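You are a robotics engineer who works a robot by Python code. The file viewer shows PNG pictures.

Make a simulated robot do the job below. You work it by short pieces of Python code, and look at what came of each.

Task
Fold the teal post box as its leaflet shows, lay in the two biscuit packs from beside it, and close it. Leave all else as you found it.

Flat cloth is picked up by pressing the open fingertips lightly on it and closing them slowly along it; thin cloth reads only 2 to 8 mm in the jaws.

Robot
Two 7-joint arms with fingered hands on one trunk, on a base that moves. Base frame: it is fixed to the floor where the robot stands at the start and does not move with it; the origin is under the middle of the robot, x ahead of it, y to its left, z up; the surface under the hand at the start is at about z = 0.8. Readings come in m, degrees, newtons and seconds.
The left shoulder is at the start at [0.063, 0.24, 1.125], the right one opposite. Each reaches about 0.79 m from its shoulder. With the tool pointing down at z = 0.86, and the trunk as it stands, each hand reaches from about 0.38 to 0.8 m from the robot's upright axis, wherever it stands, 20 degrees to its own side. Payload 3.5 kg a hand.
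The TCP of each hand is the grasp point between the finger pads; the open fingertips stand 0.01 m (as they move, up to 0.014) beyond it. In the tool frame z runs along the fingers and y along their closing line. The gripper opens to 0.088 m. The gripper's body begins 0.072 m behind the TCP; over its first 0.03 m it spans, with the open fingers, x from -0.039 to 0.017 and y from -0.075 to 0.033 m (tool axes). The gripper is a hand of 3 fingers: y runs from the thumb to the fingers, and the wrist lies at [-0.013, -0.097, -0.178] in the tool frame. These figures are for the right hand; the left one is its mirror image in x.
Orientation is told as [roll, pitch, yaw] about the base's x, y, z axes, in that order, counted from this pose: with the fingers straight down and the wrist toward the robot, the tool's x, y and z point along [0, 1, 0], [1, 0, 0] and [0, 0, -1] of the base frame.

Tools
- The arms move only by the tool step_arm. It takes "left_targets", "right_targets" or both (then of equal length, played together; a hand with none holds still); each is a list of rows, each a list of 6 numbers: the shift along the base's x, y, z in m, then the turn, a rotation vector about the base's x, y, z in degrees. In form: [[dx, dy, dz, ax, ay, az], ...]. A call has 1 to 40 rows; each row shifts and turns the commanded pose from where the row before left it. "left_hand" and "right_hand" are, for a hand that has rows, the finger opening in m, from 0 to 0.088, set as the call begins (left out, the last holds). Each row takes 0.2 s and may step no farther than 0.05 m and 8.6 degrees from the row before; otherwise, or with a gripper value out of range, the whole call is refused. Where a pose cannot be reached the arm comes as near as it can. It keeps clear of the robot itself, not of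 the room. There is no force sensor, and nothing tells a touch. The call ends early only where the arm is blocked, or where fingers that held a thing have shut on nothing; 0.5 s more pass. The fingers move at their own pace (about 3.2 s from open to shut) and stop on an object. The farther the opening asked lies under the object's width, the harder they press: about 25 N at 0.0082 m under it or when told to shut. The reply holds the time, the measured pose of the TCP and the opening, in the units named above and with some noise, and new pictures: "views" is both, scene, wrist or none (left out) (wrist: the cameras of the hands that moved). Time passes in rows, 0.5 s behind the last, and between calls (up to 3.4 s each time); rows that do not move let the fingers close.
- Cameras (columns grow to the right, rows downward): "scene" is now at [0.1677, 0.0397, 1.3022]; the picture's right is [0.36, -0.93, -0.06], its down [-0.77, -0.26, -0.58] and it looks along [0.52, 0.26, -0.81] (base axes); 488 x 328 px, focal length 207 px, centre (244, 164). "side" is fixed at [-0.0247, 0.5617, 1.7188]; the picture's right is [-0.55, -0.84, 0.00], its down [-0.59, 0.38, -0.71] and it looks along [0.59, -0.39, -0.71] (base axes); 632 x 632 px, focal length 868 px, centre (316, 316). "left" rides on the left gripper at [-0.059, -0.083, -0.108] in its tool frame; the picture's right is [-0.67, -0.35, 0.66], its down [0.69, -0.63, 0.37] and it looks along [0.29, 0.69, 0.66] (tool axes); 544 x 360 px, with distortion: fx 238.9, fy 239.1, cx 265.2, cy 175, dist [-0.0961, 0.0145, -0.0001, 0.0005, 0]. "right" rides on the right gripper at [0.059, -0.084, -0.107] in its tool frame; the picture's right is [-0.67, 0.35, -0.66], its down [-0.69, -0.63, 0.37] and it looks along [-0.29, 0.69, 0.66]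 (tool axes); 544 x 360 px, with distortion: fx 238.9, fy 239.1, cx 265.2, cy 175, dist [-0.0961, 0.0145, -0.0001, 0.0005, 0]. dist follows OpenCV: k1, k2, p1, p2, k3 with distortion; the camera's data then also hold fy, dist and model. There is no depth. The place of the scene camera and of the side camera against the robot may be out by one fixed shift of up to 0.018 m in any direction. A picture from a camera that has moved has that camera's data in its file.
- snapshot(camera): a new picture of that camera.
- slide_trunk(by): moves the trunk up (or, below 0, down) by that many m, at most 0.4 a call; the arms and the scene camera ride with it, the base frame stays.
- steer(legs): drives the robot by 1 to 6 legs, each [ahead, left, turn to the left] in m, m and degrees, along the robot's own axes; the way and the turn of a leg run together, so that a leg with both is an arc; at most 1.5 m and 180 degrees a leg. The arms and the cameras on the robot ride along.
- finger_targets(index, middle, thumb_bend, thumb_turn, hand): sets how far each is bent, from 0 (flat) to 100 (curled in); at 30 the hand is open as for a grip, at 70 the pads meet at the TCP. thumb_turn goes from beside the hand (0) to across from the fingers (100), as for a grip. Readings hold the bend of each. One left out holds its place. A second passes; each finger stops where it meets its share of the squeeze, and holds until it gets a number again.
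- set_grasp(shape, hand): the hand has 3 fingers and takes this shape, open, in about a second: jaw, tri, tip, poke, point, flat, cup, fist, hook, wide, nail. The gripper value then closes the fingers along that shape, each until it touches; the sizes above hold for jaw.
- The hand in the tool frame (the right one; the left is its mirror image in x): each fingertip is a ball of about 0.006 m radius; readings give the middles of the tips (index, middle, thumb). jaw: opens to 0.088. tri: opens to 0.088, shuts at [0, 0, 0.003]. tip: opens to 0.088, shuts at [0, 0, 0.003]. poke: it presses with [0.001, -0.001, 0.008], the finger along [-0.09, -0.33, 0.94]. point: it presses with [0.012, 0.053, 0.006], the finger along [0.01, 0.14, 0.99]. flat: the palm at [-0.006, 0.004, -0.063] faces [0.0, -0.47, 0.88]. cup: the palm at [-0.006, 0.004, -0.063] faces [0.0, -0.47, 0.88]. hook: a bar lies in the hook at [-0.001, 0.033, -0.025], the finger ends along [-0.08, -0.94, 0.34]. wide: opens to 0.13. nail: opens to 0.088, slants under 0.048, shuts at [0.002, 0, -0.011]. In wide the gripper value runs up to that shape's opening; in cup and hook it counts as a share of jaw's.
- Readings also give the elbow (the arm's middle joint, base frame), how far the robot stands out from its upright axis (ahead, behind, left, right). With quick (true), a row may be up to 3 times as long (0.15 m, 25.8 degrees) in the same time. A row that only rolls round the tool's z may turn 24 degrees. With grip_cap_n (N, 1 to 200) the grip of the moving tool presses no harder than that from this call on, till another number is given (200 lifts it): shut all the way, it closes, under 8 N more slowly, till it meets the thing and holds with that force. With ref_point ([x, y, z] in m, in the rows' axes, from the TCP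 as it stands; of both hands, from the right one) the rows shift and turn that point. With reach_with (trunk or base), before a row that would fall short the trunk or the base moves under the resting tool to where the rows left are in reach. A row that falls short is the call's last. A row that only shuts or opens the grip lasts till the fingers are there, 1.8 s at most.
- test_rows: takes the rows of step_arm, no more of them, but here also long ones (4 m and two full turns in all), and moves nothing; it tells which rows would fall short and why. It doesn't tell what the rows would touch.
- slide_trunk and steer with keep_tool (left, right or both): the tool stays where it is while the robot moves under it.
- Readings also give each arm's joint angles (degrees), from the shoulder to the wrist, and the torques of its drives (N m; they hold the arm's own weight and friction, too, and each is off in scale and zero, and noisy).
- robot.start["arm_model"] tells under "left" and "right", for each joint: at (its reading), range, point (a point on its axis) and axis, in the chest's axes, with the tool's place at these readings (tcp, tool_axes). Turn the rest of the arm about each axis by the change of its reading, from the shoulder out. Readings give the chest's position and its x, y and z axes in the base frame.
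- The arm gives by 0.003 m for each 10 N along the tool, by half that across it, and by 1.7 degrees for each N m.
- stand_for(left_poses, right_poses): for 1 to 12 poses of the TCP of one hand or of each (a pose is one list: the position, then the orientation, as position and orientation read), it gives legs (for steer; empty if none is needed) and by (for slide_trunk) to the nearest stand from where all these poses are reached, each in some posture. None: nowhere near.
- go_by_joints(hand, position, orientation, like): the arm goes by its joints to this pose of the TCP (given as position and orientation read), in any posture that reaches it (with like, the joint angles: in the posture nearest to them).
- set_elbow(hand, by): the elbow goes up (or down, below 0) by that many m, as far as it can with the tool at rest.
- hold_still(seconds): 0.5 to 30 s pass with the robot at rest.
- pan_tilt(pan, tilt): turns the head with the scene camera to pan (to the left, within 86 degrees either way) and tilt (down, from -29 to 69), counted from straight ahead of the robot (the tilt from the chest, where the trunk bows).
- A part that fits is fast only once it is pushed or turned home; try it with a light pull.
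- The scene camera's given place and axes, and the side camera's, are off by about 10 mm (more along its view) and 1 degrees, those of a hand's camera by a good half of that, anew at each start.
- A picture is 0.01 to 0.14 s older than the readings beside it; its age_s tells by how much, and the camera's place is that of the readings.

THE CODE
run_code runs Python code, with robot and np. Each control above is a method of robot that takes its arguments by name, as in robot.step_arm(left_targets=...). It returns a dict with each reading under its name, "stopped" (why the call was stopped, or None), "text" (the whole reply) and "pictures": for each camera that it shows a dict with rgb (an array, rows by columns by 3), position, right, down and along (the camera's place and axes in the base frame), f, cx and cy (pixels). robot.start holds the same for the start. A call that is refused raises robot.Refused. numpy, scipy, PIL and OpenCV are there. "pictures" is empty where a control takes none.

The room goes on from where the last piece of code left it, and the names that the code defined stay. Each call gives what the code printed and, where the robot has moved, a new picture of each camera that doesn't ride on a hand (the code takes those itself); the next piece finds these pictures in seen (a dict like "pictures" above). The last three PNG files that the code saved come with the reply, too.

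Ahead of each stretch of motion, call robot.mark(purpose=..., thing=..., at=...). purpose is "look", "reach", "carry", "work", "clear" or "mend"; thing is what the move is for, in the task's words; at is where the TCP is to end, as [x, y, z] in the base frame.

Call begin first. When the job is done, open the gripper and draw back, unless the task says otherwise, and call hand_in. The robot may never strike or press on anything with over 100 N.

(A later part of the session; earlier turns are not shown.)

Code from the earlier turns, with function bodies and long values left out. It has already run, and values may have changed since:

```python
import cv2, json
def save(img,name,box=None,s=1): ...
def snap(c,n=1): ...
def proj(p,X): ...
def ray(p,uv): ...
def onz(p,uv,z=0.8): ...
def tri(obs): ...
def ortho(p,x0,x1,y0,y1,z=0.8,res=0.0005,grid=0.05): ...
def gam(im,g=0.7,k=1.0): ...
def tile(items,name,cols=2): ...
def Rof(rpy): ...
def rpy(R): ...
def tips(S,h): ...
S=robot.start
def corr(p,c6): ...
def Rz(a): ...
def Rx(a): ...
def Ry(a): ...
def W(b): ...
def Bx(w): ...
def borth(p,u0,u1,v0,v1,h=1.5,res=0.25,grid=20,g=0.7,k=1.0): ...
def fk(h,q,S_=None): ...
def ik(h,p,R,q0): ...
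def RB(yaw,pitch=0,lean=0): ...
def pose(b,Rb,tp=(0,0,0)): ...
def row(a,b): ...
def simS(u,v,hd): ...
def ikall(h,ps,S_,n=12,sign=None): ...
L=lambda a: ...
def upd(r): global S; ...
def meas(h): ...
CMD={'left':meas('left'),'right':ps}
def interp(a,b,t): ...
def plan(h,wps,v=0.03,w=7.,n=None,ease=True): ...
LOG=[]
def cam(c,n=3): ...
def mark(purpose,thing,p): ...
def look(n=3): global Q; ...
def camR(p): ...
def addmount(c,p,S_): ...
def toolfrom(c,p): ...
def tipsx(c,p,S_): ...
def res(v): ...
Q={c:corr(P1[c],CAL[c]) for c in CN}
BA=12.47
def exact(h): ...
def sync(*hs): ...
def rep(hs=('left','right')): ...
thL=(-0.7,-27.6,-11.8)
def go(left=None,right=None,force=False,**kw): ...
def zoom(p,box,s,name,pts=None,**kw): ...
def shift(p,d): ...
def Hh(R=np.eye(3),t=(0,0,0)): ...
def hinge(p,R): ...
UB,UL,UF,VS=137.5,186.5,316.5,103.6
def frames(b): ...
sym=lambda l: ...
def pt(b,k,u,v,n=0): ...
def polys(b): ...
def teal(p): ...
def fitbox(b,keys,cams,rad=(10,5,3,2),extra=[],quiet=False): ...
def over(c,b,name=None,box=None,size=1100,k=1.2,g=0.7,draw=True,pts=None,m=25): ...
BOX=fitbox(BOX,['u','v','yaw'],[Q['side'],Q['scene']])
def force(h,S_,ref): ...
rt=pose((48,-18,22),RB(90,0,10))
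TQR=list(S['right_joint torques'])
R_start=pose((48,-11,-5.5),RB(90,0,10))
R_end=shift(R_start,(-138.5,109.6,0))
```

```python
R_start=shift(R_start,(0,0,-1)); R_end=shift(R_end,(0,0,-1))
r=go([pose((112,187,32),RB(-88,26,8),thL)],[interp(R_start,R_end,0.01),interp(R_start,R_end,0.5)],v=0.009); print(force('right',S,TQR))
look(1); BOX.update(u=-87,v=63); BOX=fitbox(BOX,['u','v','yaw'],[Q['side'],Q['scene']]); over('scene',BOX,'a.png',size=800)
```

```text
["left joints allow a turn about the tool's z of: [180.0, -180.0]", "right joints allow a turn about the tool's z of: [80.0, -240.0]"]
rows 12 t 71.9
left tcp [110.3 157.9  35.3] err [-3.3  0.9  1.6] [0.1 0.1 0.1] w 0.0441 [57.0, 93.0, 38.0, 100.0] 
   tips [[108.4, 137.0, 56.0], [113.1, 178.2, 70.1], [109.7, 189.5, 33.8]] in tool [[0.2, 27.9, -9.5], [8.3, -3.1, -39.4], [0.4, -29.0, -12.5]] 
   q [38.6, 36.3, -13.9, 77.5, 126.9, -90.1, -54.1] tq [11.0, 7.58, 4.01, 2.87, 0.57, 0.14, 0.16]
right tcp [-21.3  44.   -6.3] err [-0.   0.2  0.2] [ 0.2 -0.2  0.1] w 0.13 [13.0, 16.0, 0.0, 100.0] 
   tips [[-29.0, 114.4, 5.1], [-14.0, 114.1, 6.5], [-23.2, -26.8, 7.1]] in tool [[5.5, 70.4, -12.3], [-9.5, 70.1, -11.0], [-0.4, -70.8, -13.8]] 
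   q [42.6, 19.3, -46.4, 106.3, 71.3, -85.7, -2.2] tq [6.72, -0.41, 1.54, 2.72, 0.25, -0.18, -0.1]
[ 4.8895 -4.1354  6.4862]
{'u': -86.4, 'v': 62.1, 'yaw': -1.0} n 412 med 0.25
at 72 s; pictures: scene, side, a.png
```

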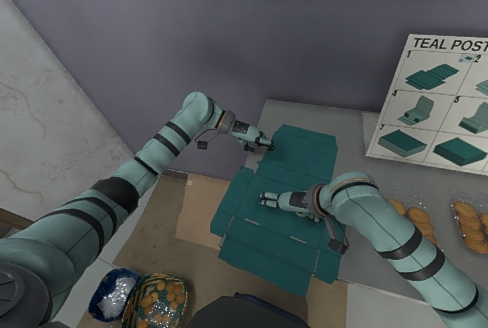

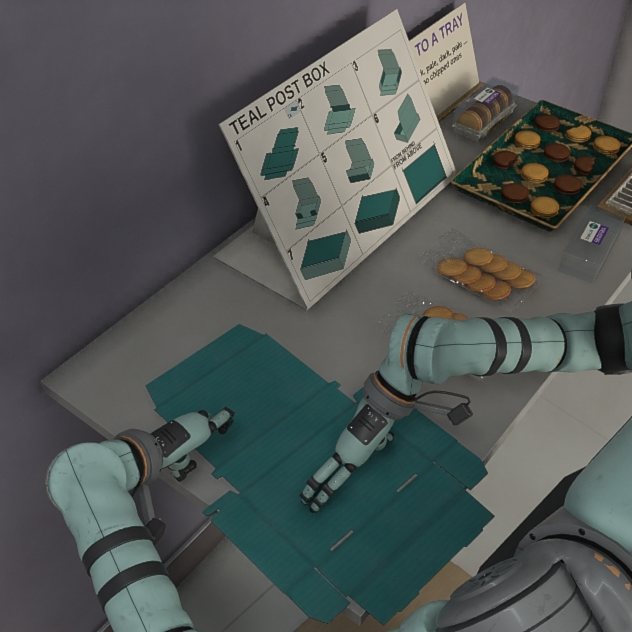

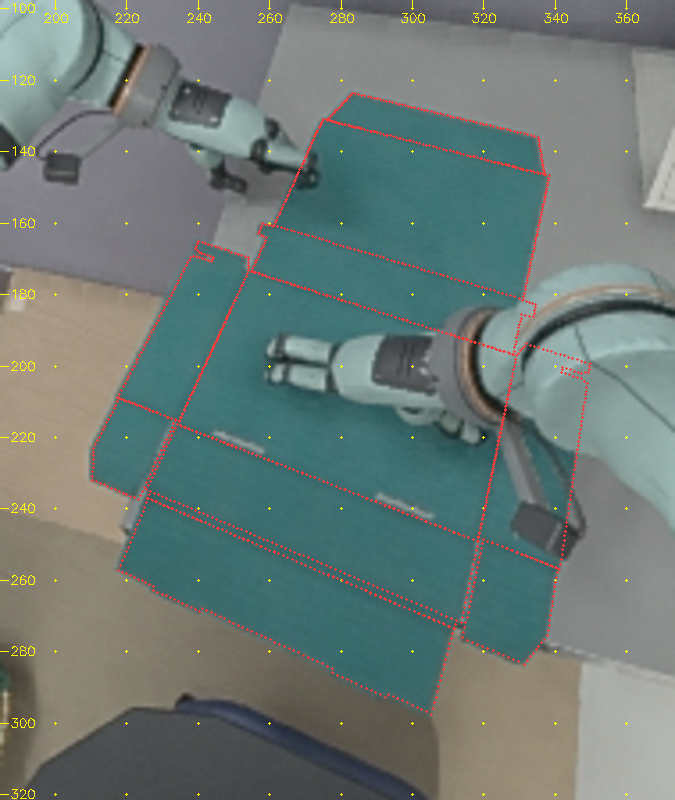

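```python
R_end=pose(Bx(CMD['right'][0])+[-71.6,57,0.3],RB(92,0,10))
r=go([pose((62,242,20),RB(-89,33,8),thL),pose((56,243,0),RB(-89,35,8),thL)],[R_end],v=0.009); print(force('right',S,TQR))
look(1); BOX.update(u=-158,v=117,yaw=1); BOX=fitbox(BOX,['u','v','yaw'],[Q['side'],Q['scene']]); over('scene',BOX,'a.png',size=800); over('left',BOX,'b.png')
```

```text
["left joints allow a turn about the tool's z of: [170.0, -170.0]", "right joints allow a turn about the tool's z of: [60.0, -250.0]"]
rows 13 t 75.3
left tcp [ 55.2 214.4   8.5] err [-1.1  0.7  2.2] [0.3 0.4 0. ] w 0.0441 [57.0, 93.0, 38.0, 100.0] 
   tips [[52.6, 196.8, 32.1], [59.0, 239.5, 39.9], [55.9, 245.3, 2.3]] in tool [[0.2, 27.9, -9.5], [8.3, -3.1, -39.4], [0.4, -29.0, -12.5]] 
   q [27.1, 39.2, -7.6, 77.1, 141.8, -98.4, -63.3] tq [9.37, 9.07, 3.73, 2.71, 0.6, 0.08, 0.13]
right tcp [-93.2 100.6  -4.5] err [-0.4 -0.2  1.7] [ 0.3 -0.1 -0.1] w 0.1301 [13.0, 15.0, 0.0, 100.0] 
   tips [[-102.5, 170.6, 7.3], [-88.4, 171.8, 7.7], [-92.9, 29.8, 9.2]] in tool [[4.7, 70.2, -12.9], [-9.2, 71.0, -10.8], [-0.4, -70.8, -13.8]] 
   q [43.5, 13.1, -57.3, 110.4, 62.6, -87.4, 10.6] tq [7.08, -0.93, 1.94, 2.82, 0.24, -0.09, -0.09]
[ 4.7222 -5.8209  6.0666]
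{'u': -138.0, 'v': 103.0, 'yaw': 0.1} n 349 med 0.33
at 75 s; pictures: scene, side, a.png, b.png
```

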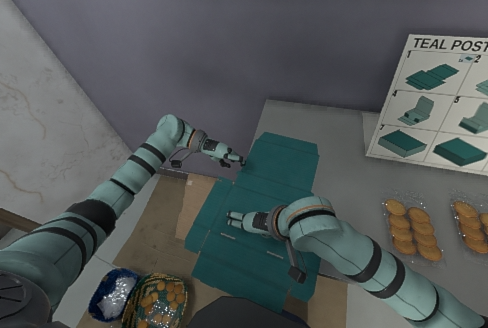

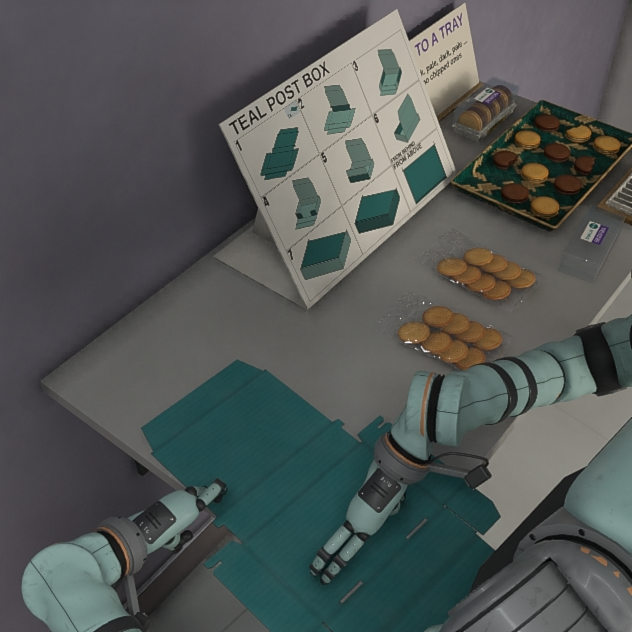

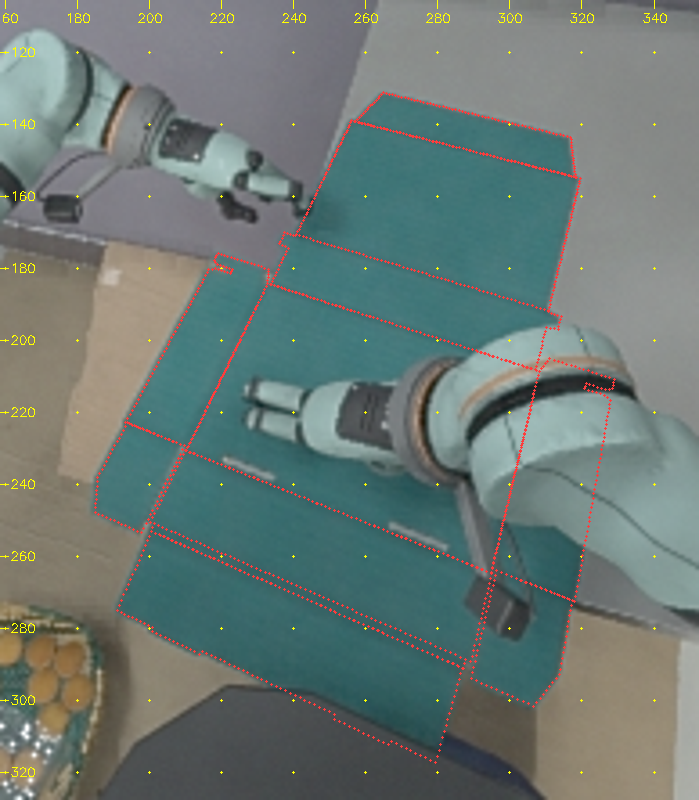

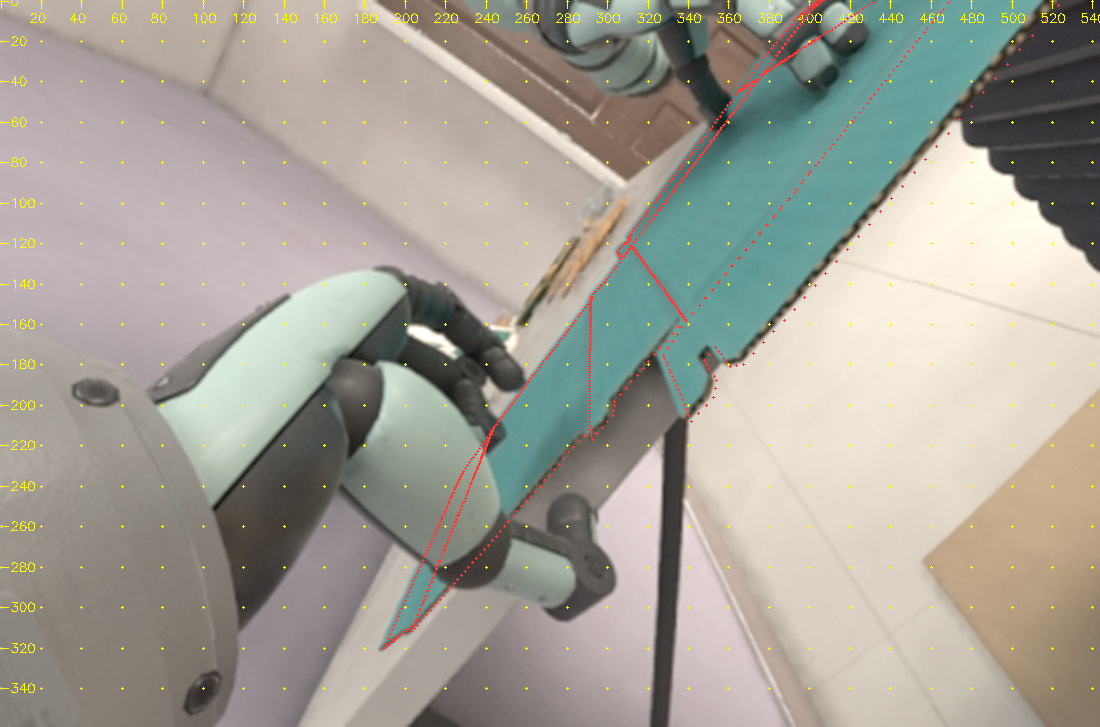

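```python
a=CMD['right']; b=pose(Bx(a[0])+[36,-19,-0.3],RB(90,0,10)); c=pose(Bx(b[0])+[-25,18,0],RB(91,0,10))
mark('carry','teal post box',c)
r=go(right=[shift(a,(3,-2,7)),shift(b,(-2,1,7)),b,shift(b,(-.5,.4,0)),c],v=0.005); print(force('right',S,TQR))
look(1); BOX.update(u=-158,v=117,yaw=1); BOX=fitbox(BOX,['u','v','yaw'],[Q['side'],Q['scene']]); over('scene',BOX,'a.png',size=800); over('left',BOX,'b.png')
```

```text
["right joints allow a turn about the tool's z of: [60.0, -250.0]"]
rows 20 t 79.8
right tcp [-81.5  99.4  -6. ] err [ 0.4 -0.4  0.5] [ 0.3 -0.2 -0.2] w 0.1301 [13.0, 15.0, 0.0, 100.0] 
   tips [[-89.4, 169.3, 5.6], [-75.3, 170.5, 6.5], [-82.6, 28.5, 7.5]] in tool [[4.9, 70.0, -12.4], [-9.2, 71.0, -10.8], [-0.4, -70.8, -13.8]] 
   q [44.3, 13.4, -56.6, 109.0, 62.6, -86.1, 10.1] tq [7.3, -1.9, 2.22, 2.53, 0.38, -0.16, -0.05]
[ 3.3838 -8.8864  7.1783]
{'u': -150.9, 'v': 112.2, 'yaw': 0.8} n 325 med 0.35
at 80 s; pictures: scene, side, a.png, b.png
```

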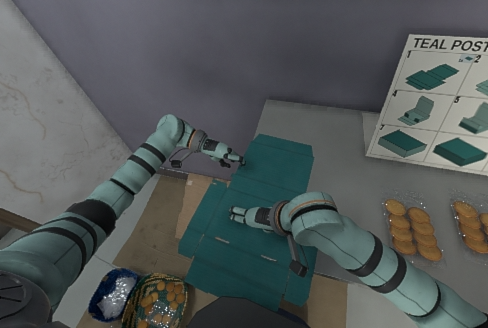

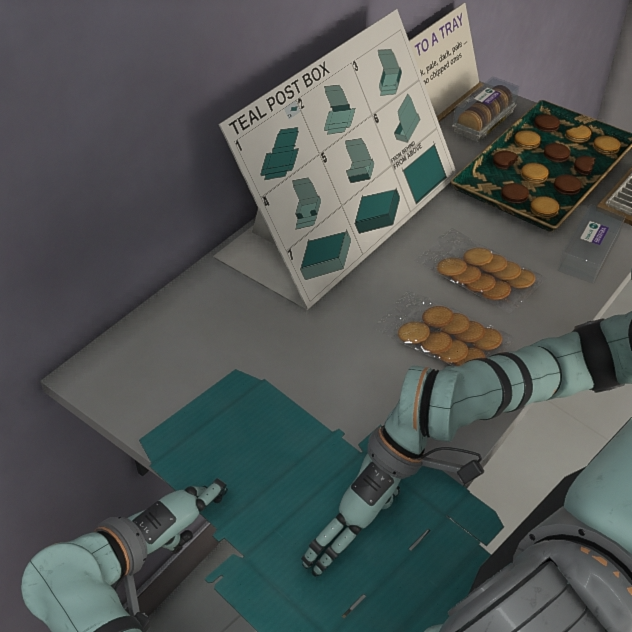

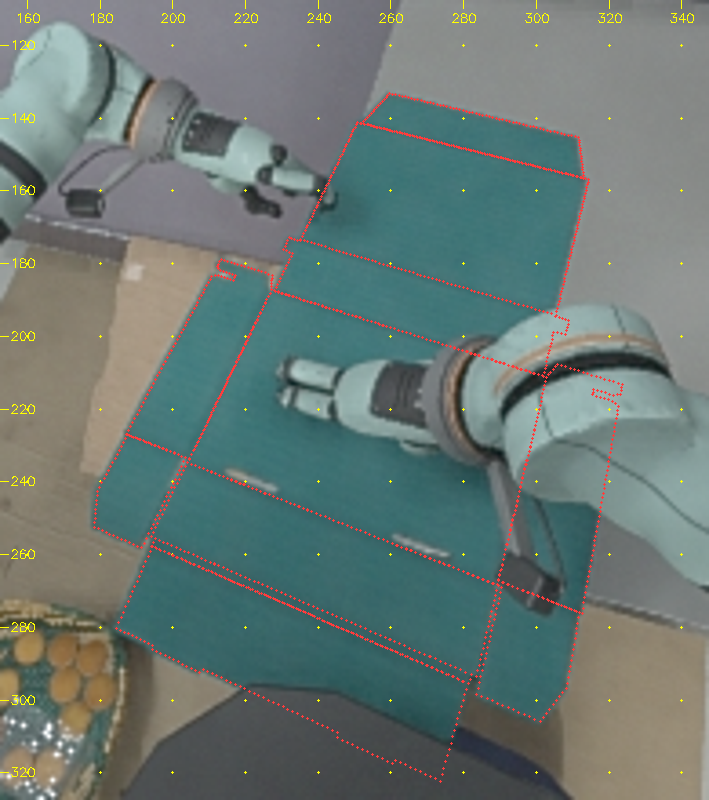

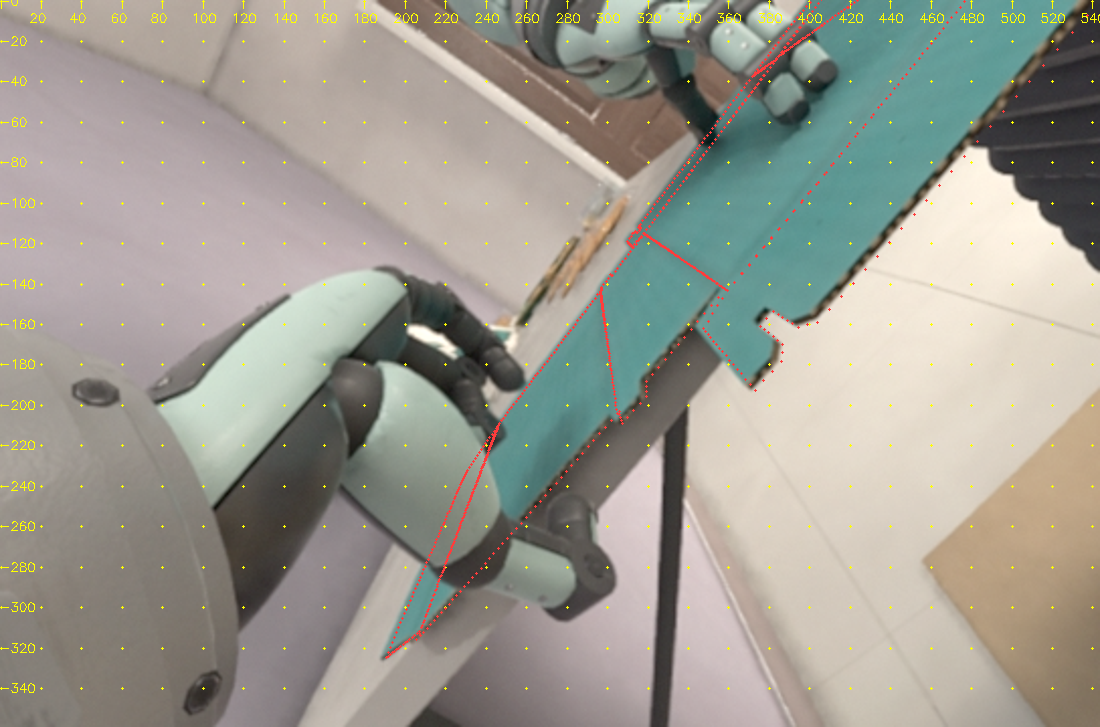

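```python
def bp(b,Rb,tp=(0,0,0)): return pose(Rz(BOX['yaw'])@np.array(b,float)+[BOX['u'],BOX['v'],0],Rz(BOX['yaw'])@Rb,tp)
def tob(x): return (Bx(x)-[BOX['u'],BOX['v'],0])@Rz(BOX['yaw'])
CMD['left']=shift(CMD['left'],(-1.7,0.6,1.4))
thL=(0,-28.5,-11.5)
def backp(t,vv,rho=66,d=7,be=None):
    a=np.radians(t); be=np.interp(t,[0,45,90,120],[8,25,54,76]) if be is None else be
    return bp((UB+rho*np.cos(a)+d*np.sin(a),vv,0.9+rho*np.sin(a)-d*np.cos(a)),RB(-90,35,be),thL)
def rep(hs=('left','right')):
    for h in hs:
        p=snap(h); addmount(h,p,S); m=toolfrom(h,p); m=((m[0]+S[h+'_position'])/2,m[1]); e=np.array(row(CMD[h],m))
        print(h,'err',np.round(e[:3]@Rz(BA)*1000,1),np.round(e[3:]@Rz(BA),1),'w',S[h+'_width'],S[h+'_bend'],'\n   tips(box)',np.round(tob(m[0]+np.array(S[h+'_fingertips'])@m[1].T),1).tolist(),'in tool',np.round(np.array(S[h+'_fingertips'])*1000,1).tolist(),'\n   q',S[h+'_joint angles'],'tq',S[h+'_joint torques'])
wps=[bp((205,120,-10),RB(-90,35,8),thL),bp((204,94,-10),RB(-90,35,8),thL),backp(0,93.5),backp(14,93),backp(28,90),backp(45,89)]
mark('work','teal post box, back wall',backp(100,89))
r=go(wps,[shift(CMD['right'],(1.5,-1.5,0))],v=0.007,w=4); print(force('right',S,TQR))
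look(1); BOX.update(back=45); BOX=fitbox(BOX,['u','v','yaw','back','lid','flap'],[Q['side'],Q['scene']]); over('scene',BOX,'a.png',size=800); over('left',BOX,'b.png')
```

```text
["left joints allow a turn about the tool's z of: [170.0, -130.0]", "right joints allow a turn about the tool's z of: [60.0, -250.0]"]
rows 17 t 83.7
left err [ 0.9 -0.4  0.3] [0.1 0.2 0.1] w 0.0443 [57.0, 93.0, 38.0, 100.0] 
   tips(box) [[177.3, 41.2, 70.8], [181.8, 83.7, 80.4], [188.3, 88.1, 42.7]] in tool [[0.2, 27.9, -9.5], [8.3, -3.1, -39.4], [-1.6, -27.8, -11.6]] 
   q [19.0, 35.5, -2.2, 98.3, 130.9, -88.7, -69.6] tq [8.46, 6.5, 3.52, 3.04, 0.93, 0.2, 0.12]
right err [-1.2  0.1  2.9] [ 0.5 -0.3 -0. ] w 0.1301 [13.0, 15.0, 0.0, 100.0] 
   tips(box) [[61.9, 55.2, 8.1], [76.0, 56.2, 9.1], [67.3, -85.6, 9.6]] in tool [[4.9, 70.0, -12.4], [-9.2, 71.0, -10.8], [-0.4, -70.8, -13.8]] 
   q [44.2, 13.7, -56.5, 109.3, 62.8, -85.9, 9.8] tq [6.64, -0.2, 2.5, 1.89, -0.25, -0.24, -0.18]
[ 2.3521 -6.3015  8.2511]
{'u': -151.6, 'v': 112.0, 'yaw': 0.2, 'back': 47.5, 'lid': -0.5, 'flap': -4.6} n 325 med 0.29
at 84 s; pictures: scene, side, a.png, b.png
```

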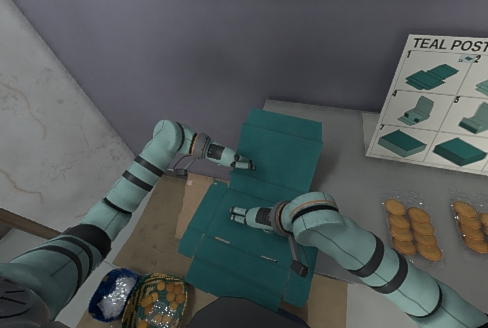

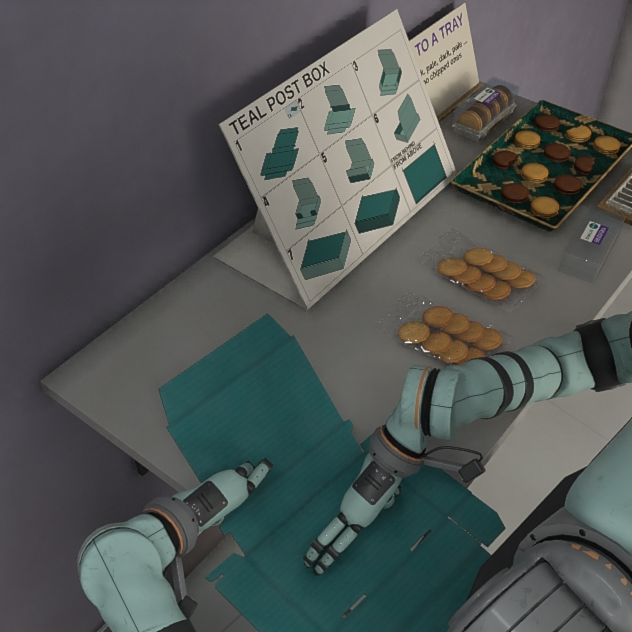

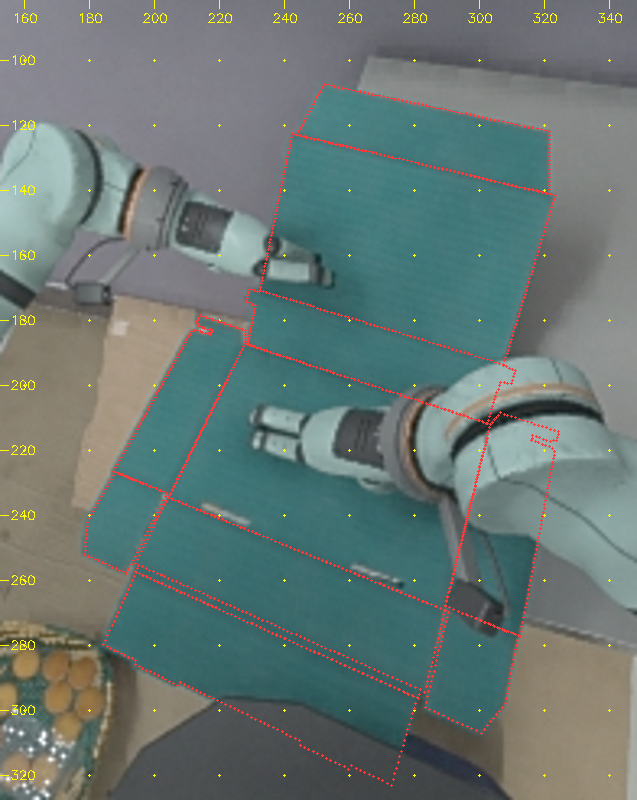

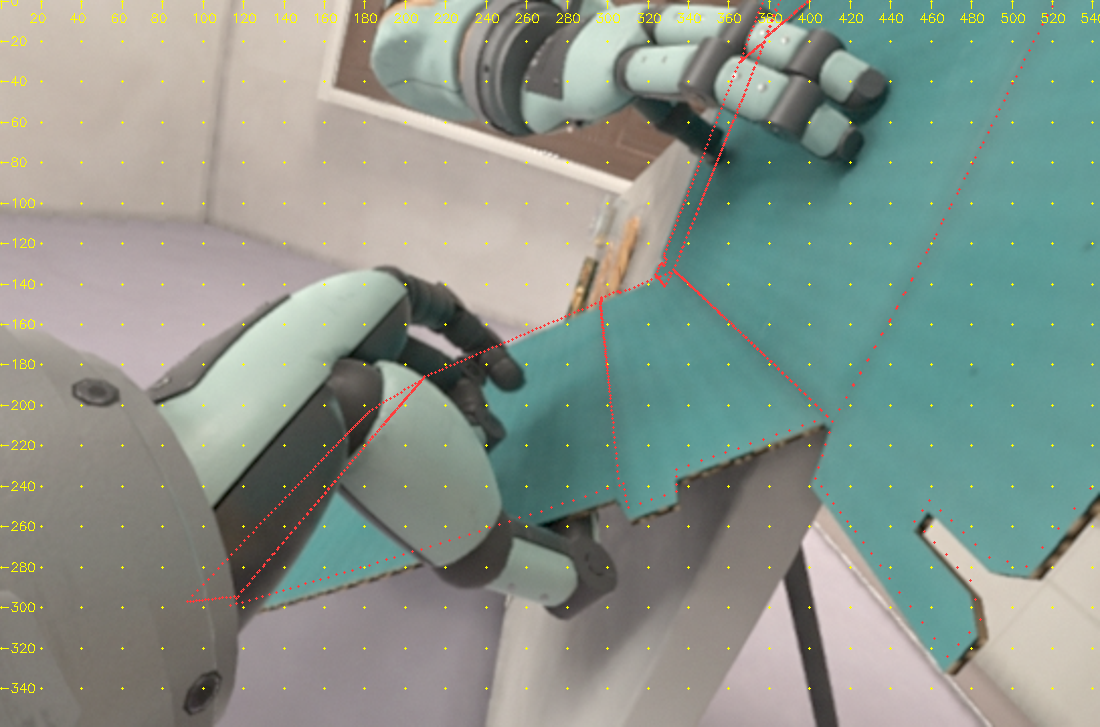

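```python
def rot_about(p,Rw,tp):
    c=p[0]+p[1]@np.array(tp)/1000; Rw=Rz(BA+BOX['yaw'])@Rw@Rz(-BA-BOX['yaw']); return c+Rw@(p[0]-c),Rw@p[1]
rt=rot_about(CMD['right'],Ry(-16),(3,0,-11))
r=go([backp(t,89) for t in(60,75,90,100)],[rt],v=0.007,w=4); print(force('right',S,TQR))
look(1); BOX.update(back=100,lid=2,flap=0); BOX=fitbox(BOX,['u','v','yaw','back','lid'],[Q['side'],Q['scene'],Q['left']]); over('scene',BOX,'a.png',size=800); over('left',BOX,'b.png')
```

```text
["left joints allow a turn about the tool's z of: [120.0, -120.0]", "right joints allow a turn about the tool's z of: [70.0, -160.0]"]
rows 12 t 86.6
left err [ 1.  -0.7 -0.8] [-0.1  0.1  0.3] w 0.0444 [57.0, 93.0, 38.0, 100.0] 
   tips(box) [[107.2, 40.8, 81.3], [105.0, 83.4, 91.5], [133.4, 88.6, 66.3]] in tool [[0.2, 27.9, -9.5], [8.3, -3.1, -39.4], [-0.1, -28.5, -12.0]] 
   q [0.7, 23.2, 9.4, 117.3, 126.8, -89.2, -102.8] tq [3.6, 4.66, 2.21, 3.21, 0.51, 0.06, 0.14]
right err [-0.5 -0.7  2.2] [0.5 0.1 0.1] w 0.1295 [12.0, 15.0, 0.0, 100.0] 
   tips(box) [[62.0, 55.6, 6.8], [75.9, 56.5, 11.3], [67.7, -86.2, 8.5]] in tool [[5.3, 70.3, -12.8], [-9.2, 71.0, -10.8], [1.2, -71.5, -13.0]] 
   q [40.9, 14.2, -61.9, 115.0, 43.3, -83.7, 8.9] tq [6.75, -1.15, 2.32, 2.04, -0.32, -0.3, -0.1]
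[ 2.5293 -7.3329  7.19  ]
{'u': -152.4, 'v': 111.8, 'yaw': 0.4, 'back': 99.5, 'lid': 2.6} n 354 med 0.4
at 87 s; pictures: scene, side, a.png, b.png
```

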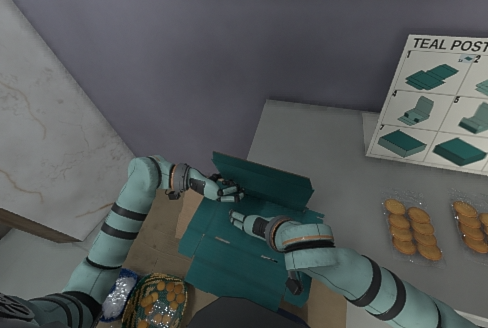

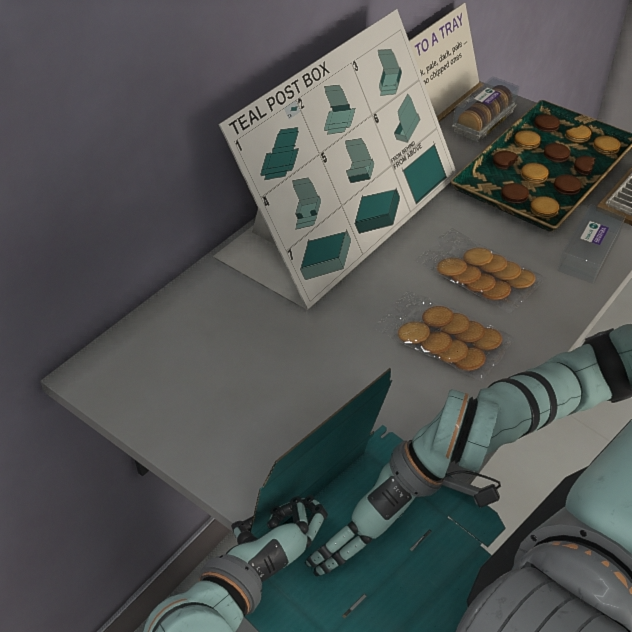

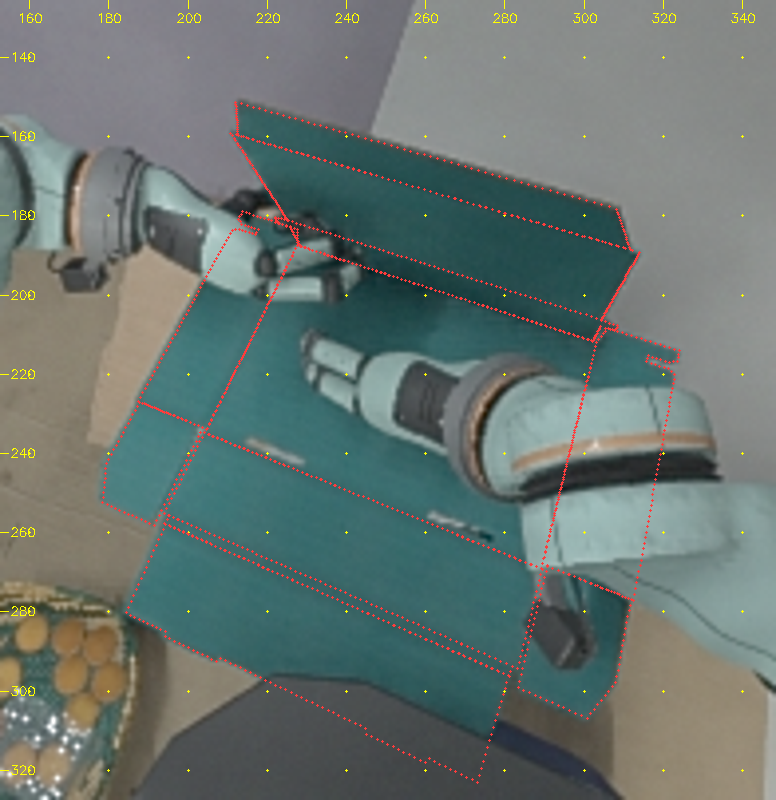

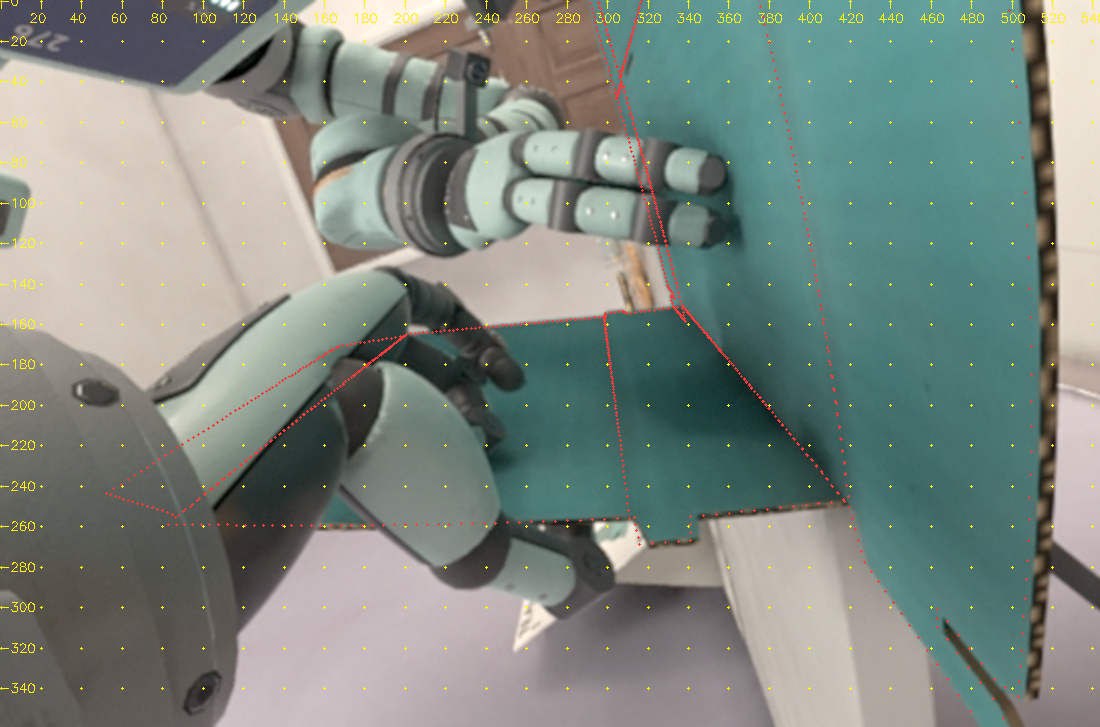

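```python
r=go([backp(87,90,be=60)],v=0.005,w=4)
look(1); BOX.update(back=89,lid=1,flap=0); BOX=fitbox(BOX,['u','v','yaw','back','lid','sL'],[Q['side'],Q['scene'],Q['left']]); over('side',BOX,'a.png',size=800); over('left',BOX,'b.png')
```

```text
["left joints allow a turn about the tool's z of: [290.0, -120.0]"]
rows 4 t 87.7
left err [ 0.8 -1.2  0. ] [ 0.1  0.1 -0.1] w 0.0445 [57.0, 93.0, 38.0, 100.0] 
   tips(box) [[122.3, 41.5, 82.0], [120.6, 84.0, 92.4], [149.5, 89.2, 65.9]] in tool [[0.2, 27.9, -9.5], [8.3, -3.1, -39.4], [-0.2, -29.3, -11.0]] 
   q [3.5, 24.2, 8.7, 114.7, 126.7, -89.0, -101.4] tq [4.7, 5.5, 2.35, 3.15, 0.56, 0.16, 0.12]
{'u': -151.8, 'v': 112.1, 'yaw': 0.2, 'back': 86.7, 'lid': 3.3, 'sL': 2.8} n 348 med 0.38
at 88 s; pictures: scene, side, a.png, b.png
```

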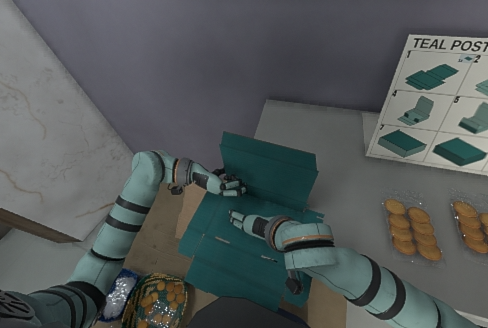

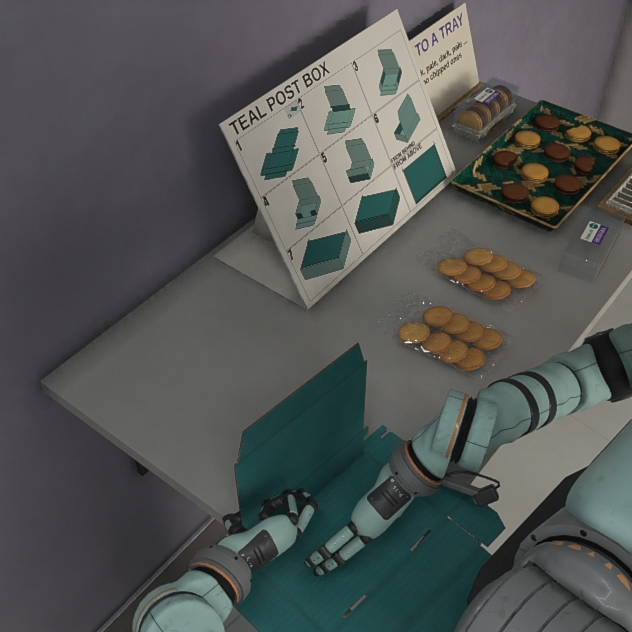

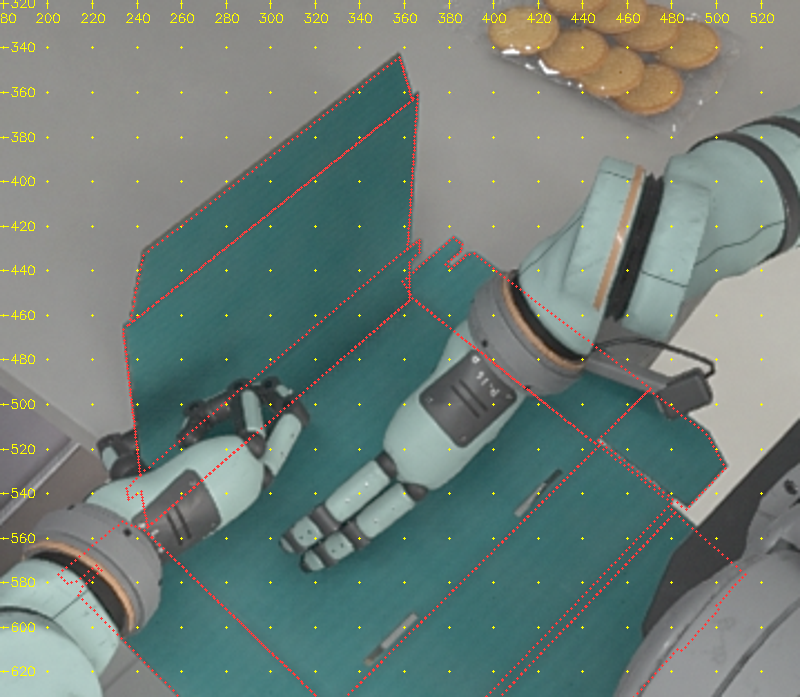

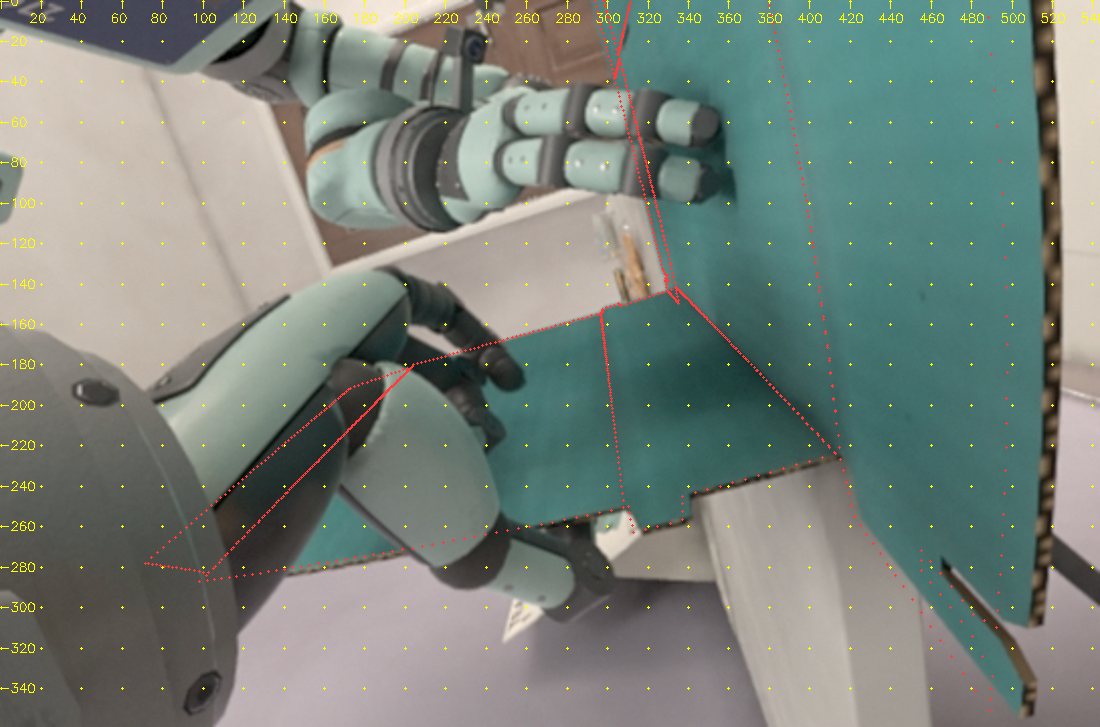

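```python
r=go([backp(76,90,be=53),backp(66,90,be=48)],v=0.005,w=4,quiet=True)
look(1)
def scan(b,key,vals,cams):
    out=[]
    for x in vals:
        sc=0
        for p in cams:
            t=teal(p)>0.25; mask=np.zeros(t.shape,np.uint8)
            for X in polys(dict(b,**{key:x})).values(): cv2.fillPoly(mask,[np.round(proj(p,W(X))*8).astype(np.int32)],1,shift=3)
            sc+=np.sum(t!=(mask>0))
        out.append(sc)
    return float(vals[int(np.argmin(out))])
BOX.update(sL=0,lid=0); BOX['back']=scan(BOX,'back',np.arange(55,95,2),[Q['side'],Q['scene']])
BOX=fitbox(BOX,['u','v','yaw','back','lid'],[Q['side'],Q['scene'],Q['left']]); over('side',BOX,'a.png',size=800); over('left',BOX,'b.png')
```

```text
["left joints allow a turn about the tool's z of: [290.0, -110.0]"]
{'u': -152.2, 'v': 112.1, 'yaw': -0.1, 'back': 63.1, 'lid': 4.7} n 367 med 0.45
at 89 s; pictures: scene, side, a.png, b.png
```

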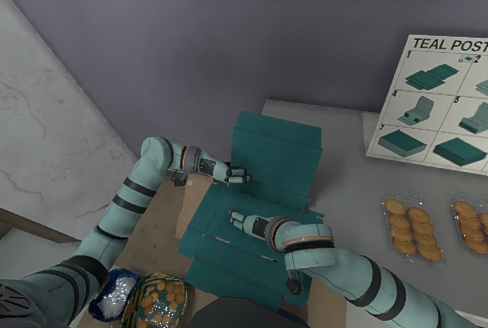

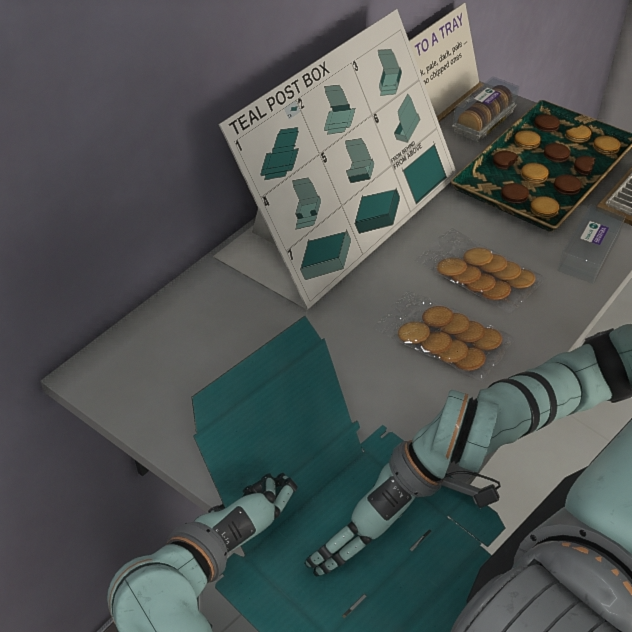

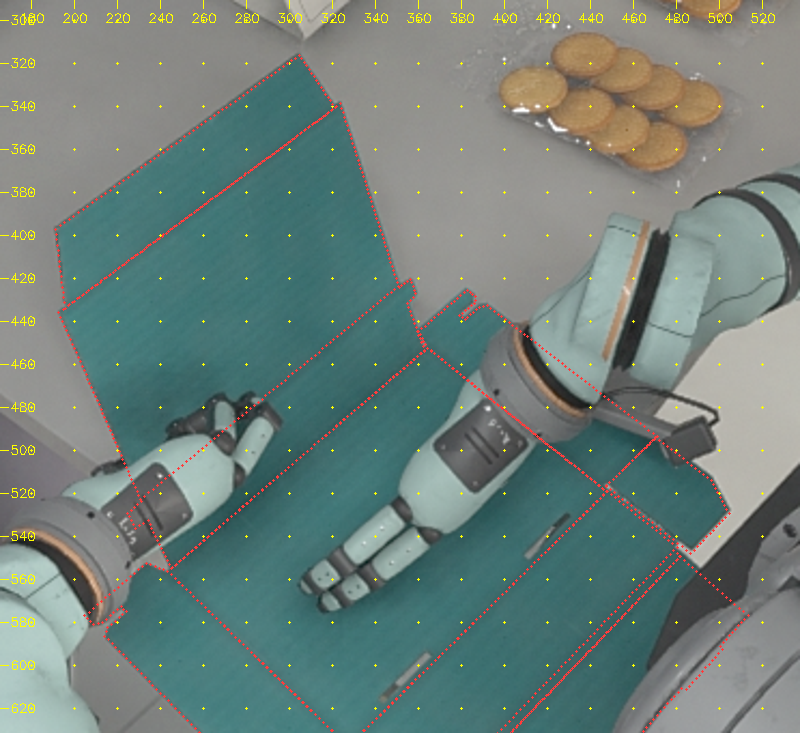

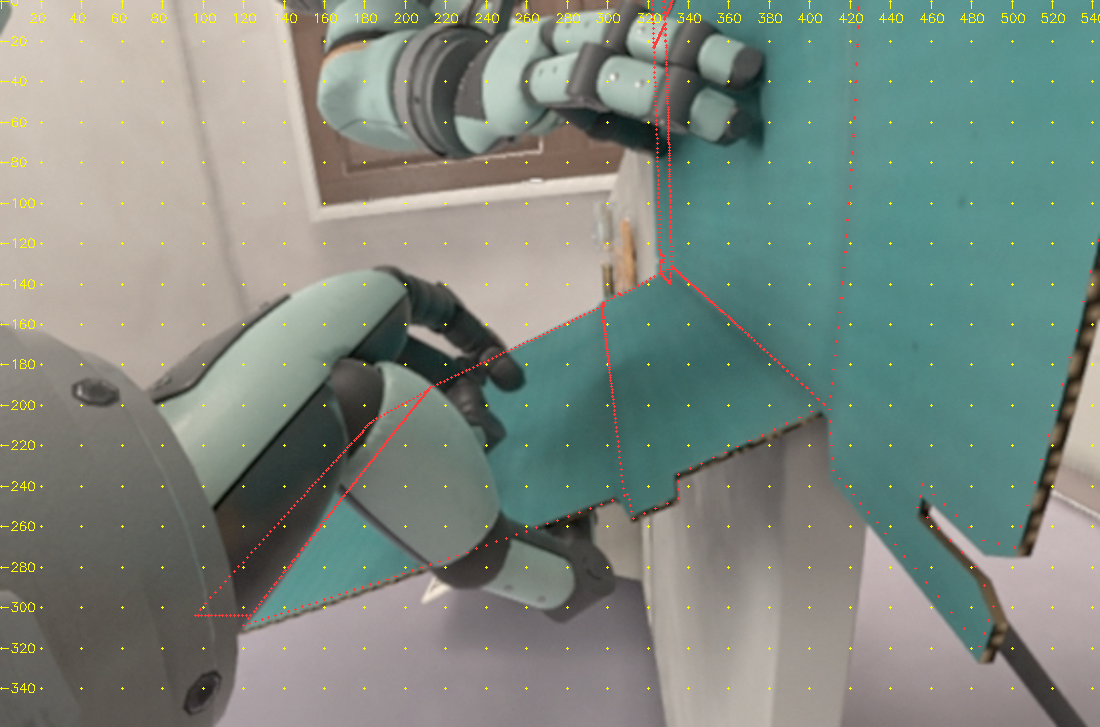

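```python
r=go([backp(55,90,be=42),backp(44,90,be=38)],v=0.005,w=4,quiet=True)
look(1)
BOX.update(sL=0,lid=0); BOX['back']=scan(BOX,'back',np.arange(35,75,2),[Q['side'],Q['scene']])
BOX=fitbox(BOX,['u','v','yaw','back','lid','flap'],[Q['side'],Q['scene'],Q['left']]); over('right',BOX,'a.png'); over('left',BOX,'b.png')
```

```text
["left joints allow a turn about the tool's z of: [310.0, -110.0]"]
{'u': -151.7, 'v': 112.2, 'yaw': -0.0, 'back': 43.5, 'lid': 1.1, 'flap': 2.4} n 407 med 0.39
at 91 s; pictures: scene, side, a.png, b.png
```

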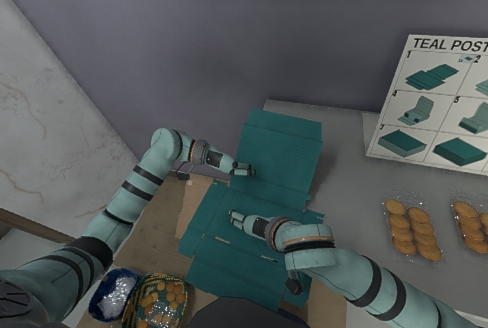

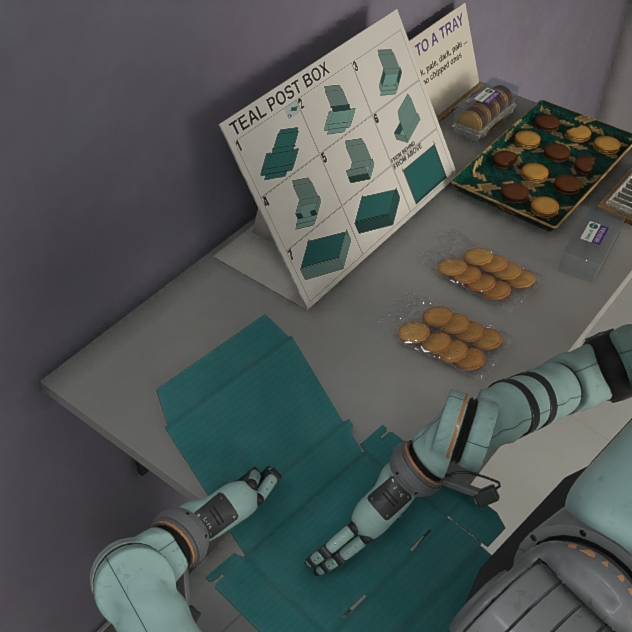

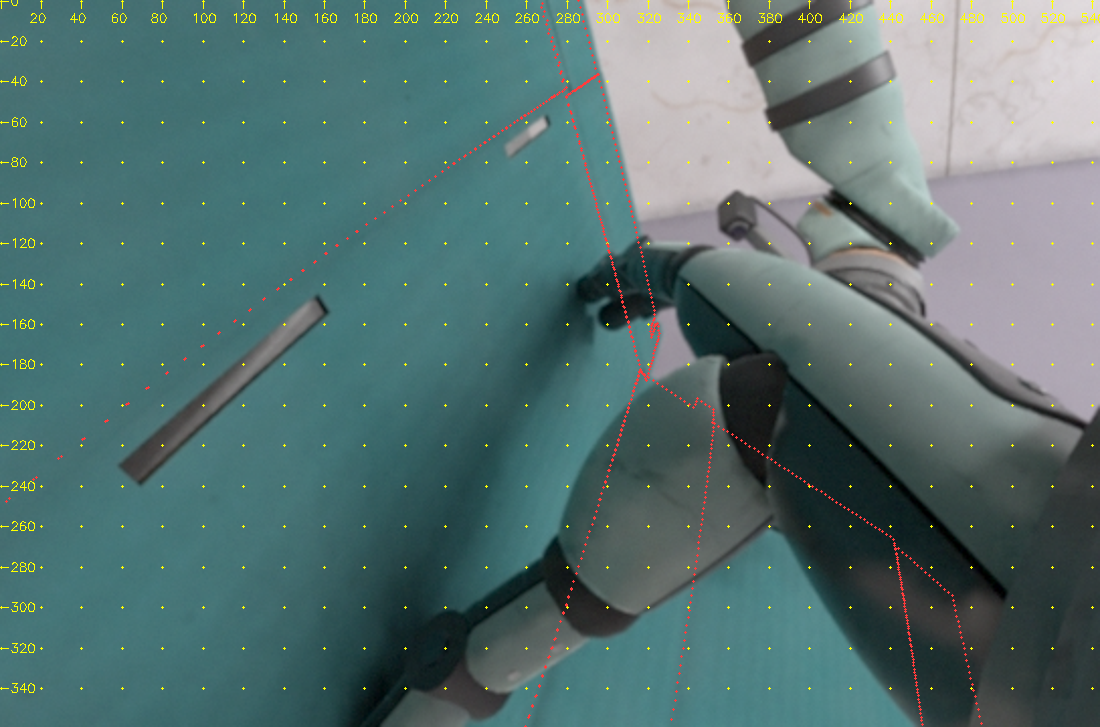

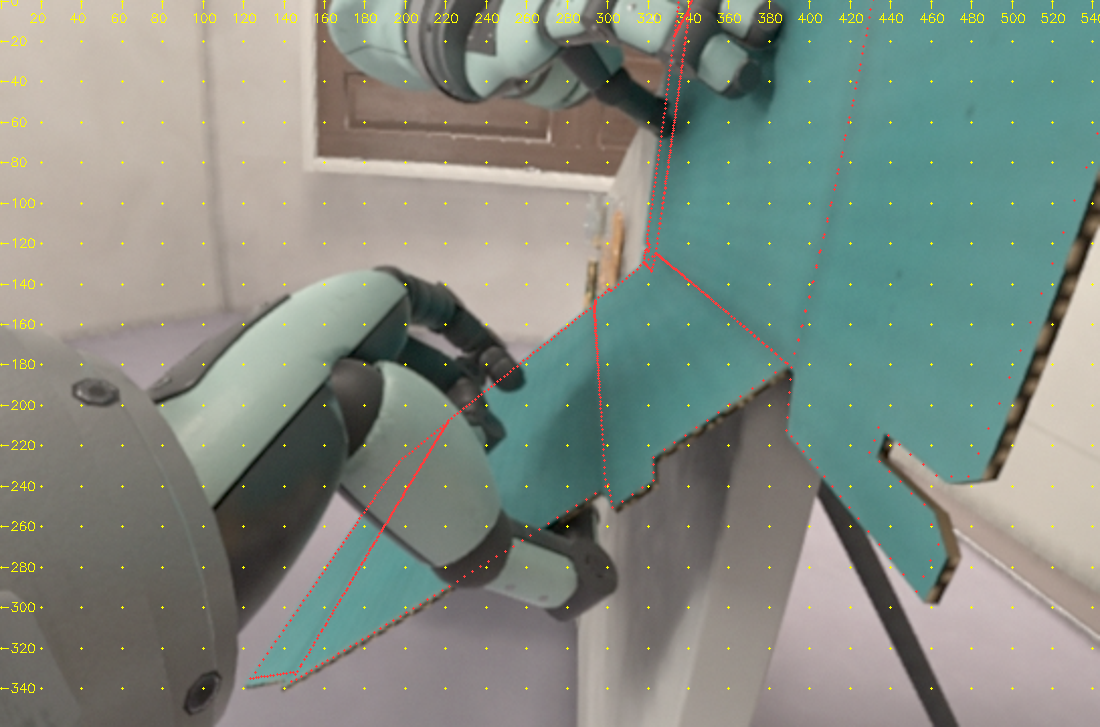

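```python
lt=bp((108,166,-8),RB(-90,35,8),thL)
mark('reach','teal post box, left side wall',lt)
r=go([backp(32,96,be=30),backp(30,130,be=26),bp((185,166,25),RB(-90,35,20),thL),bp((130,168,0),RB(-90,35,10),thL),lt],v=0.013,w=5)
look(1)
BOX.update(sL=0,lid=0,flap=0); BOX['back']=scan(BOX,'back',np.arange(0,60,2),[Q['side'],Q['scene']])
BOX=fitbox(BOX,['u','v','yaw','back','lid','flap'],[Q['side'],Q['scene'],Q['left']]); over('left',BOX,'b.png')
```

```text
["left joints allow a turn about the tool's z of: [170.0, -170.0]"]
rows 17 t 95.1
left err [ 1.2 -0.5 -0.1] [0.1 0.2 0.2] w 0.0441 [57.0, 93.0, 38.0, 100.0] 
   tips(box) [[105.2, 118.2, 22.3], [112.2, 160.7, 30.1], [108.2, 166.1, -8.8]] in tool [[0.2, 27.9, -9.5], [8.3, -3.1, -39.4], [-1.0, -29.3, -11.3]] 
   q [7.9, 45.3, -2.2, 94.0, 146.2, -97.0, -66.2] tq [6.16, 9.25, 4.32, 2.36, 0.58, 0.1, 0.11]
{'u': -151.8, 'v': 111.5, 'yaw': 0.3, 'back': 40.9, 'lid': -1.3, 'flap': -3.6} n 460 med 0.37
at 95 s; pictures: scene, side, b.png
```

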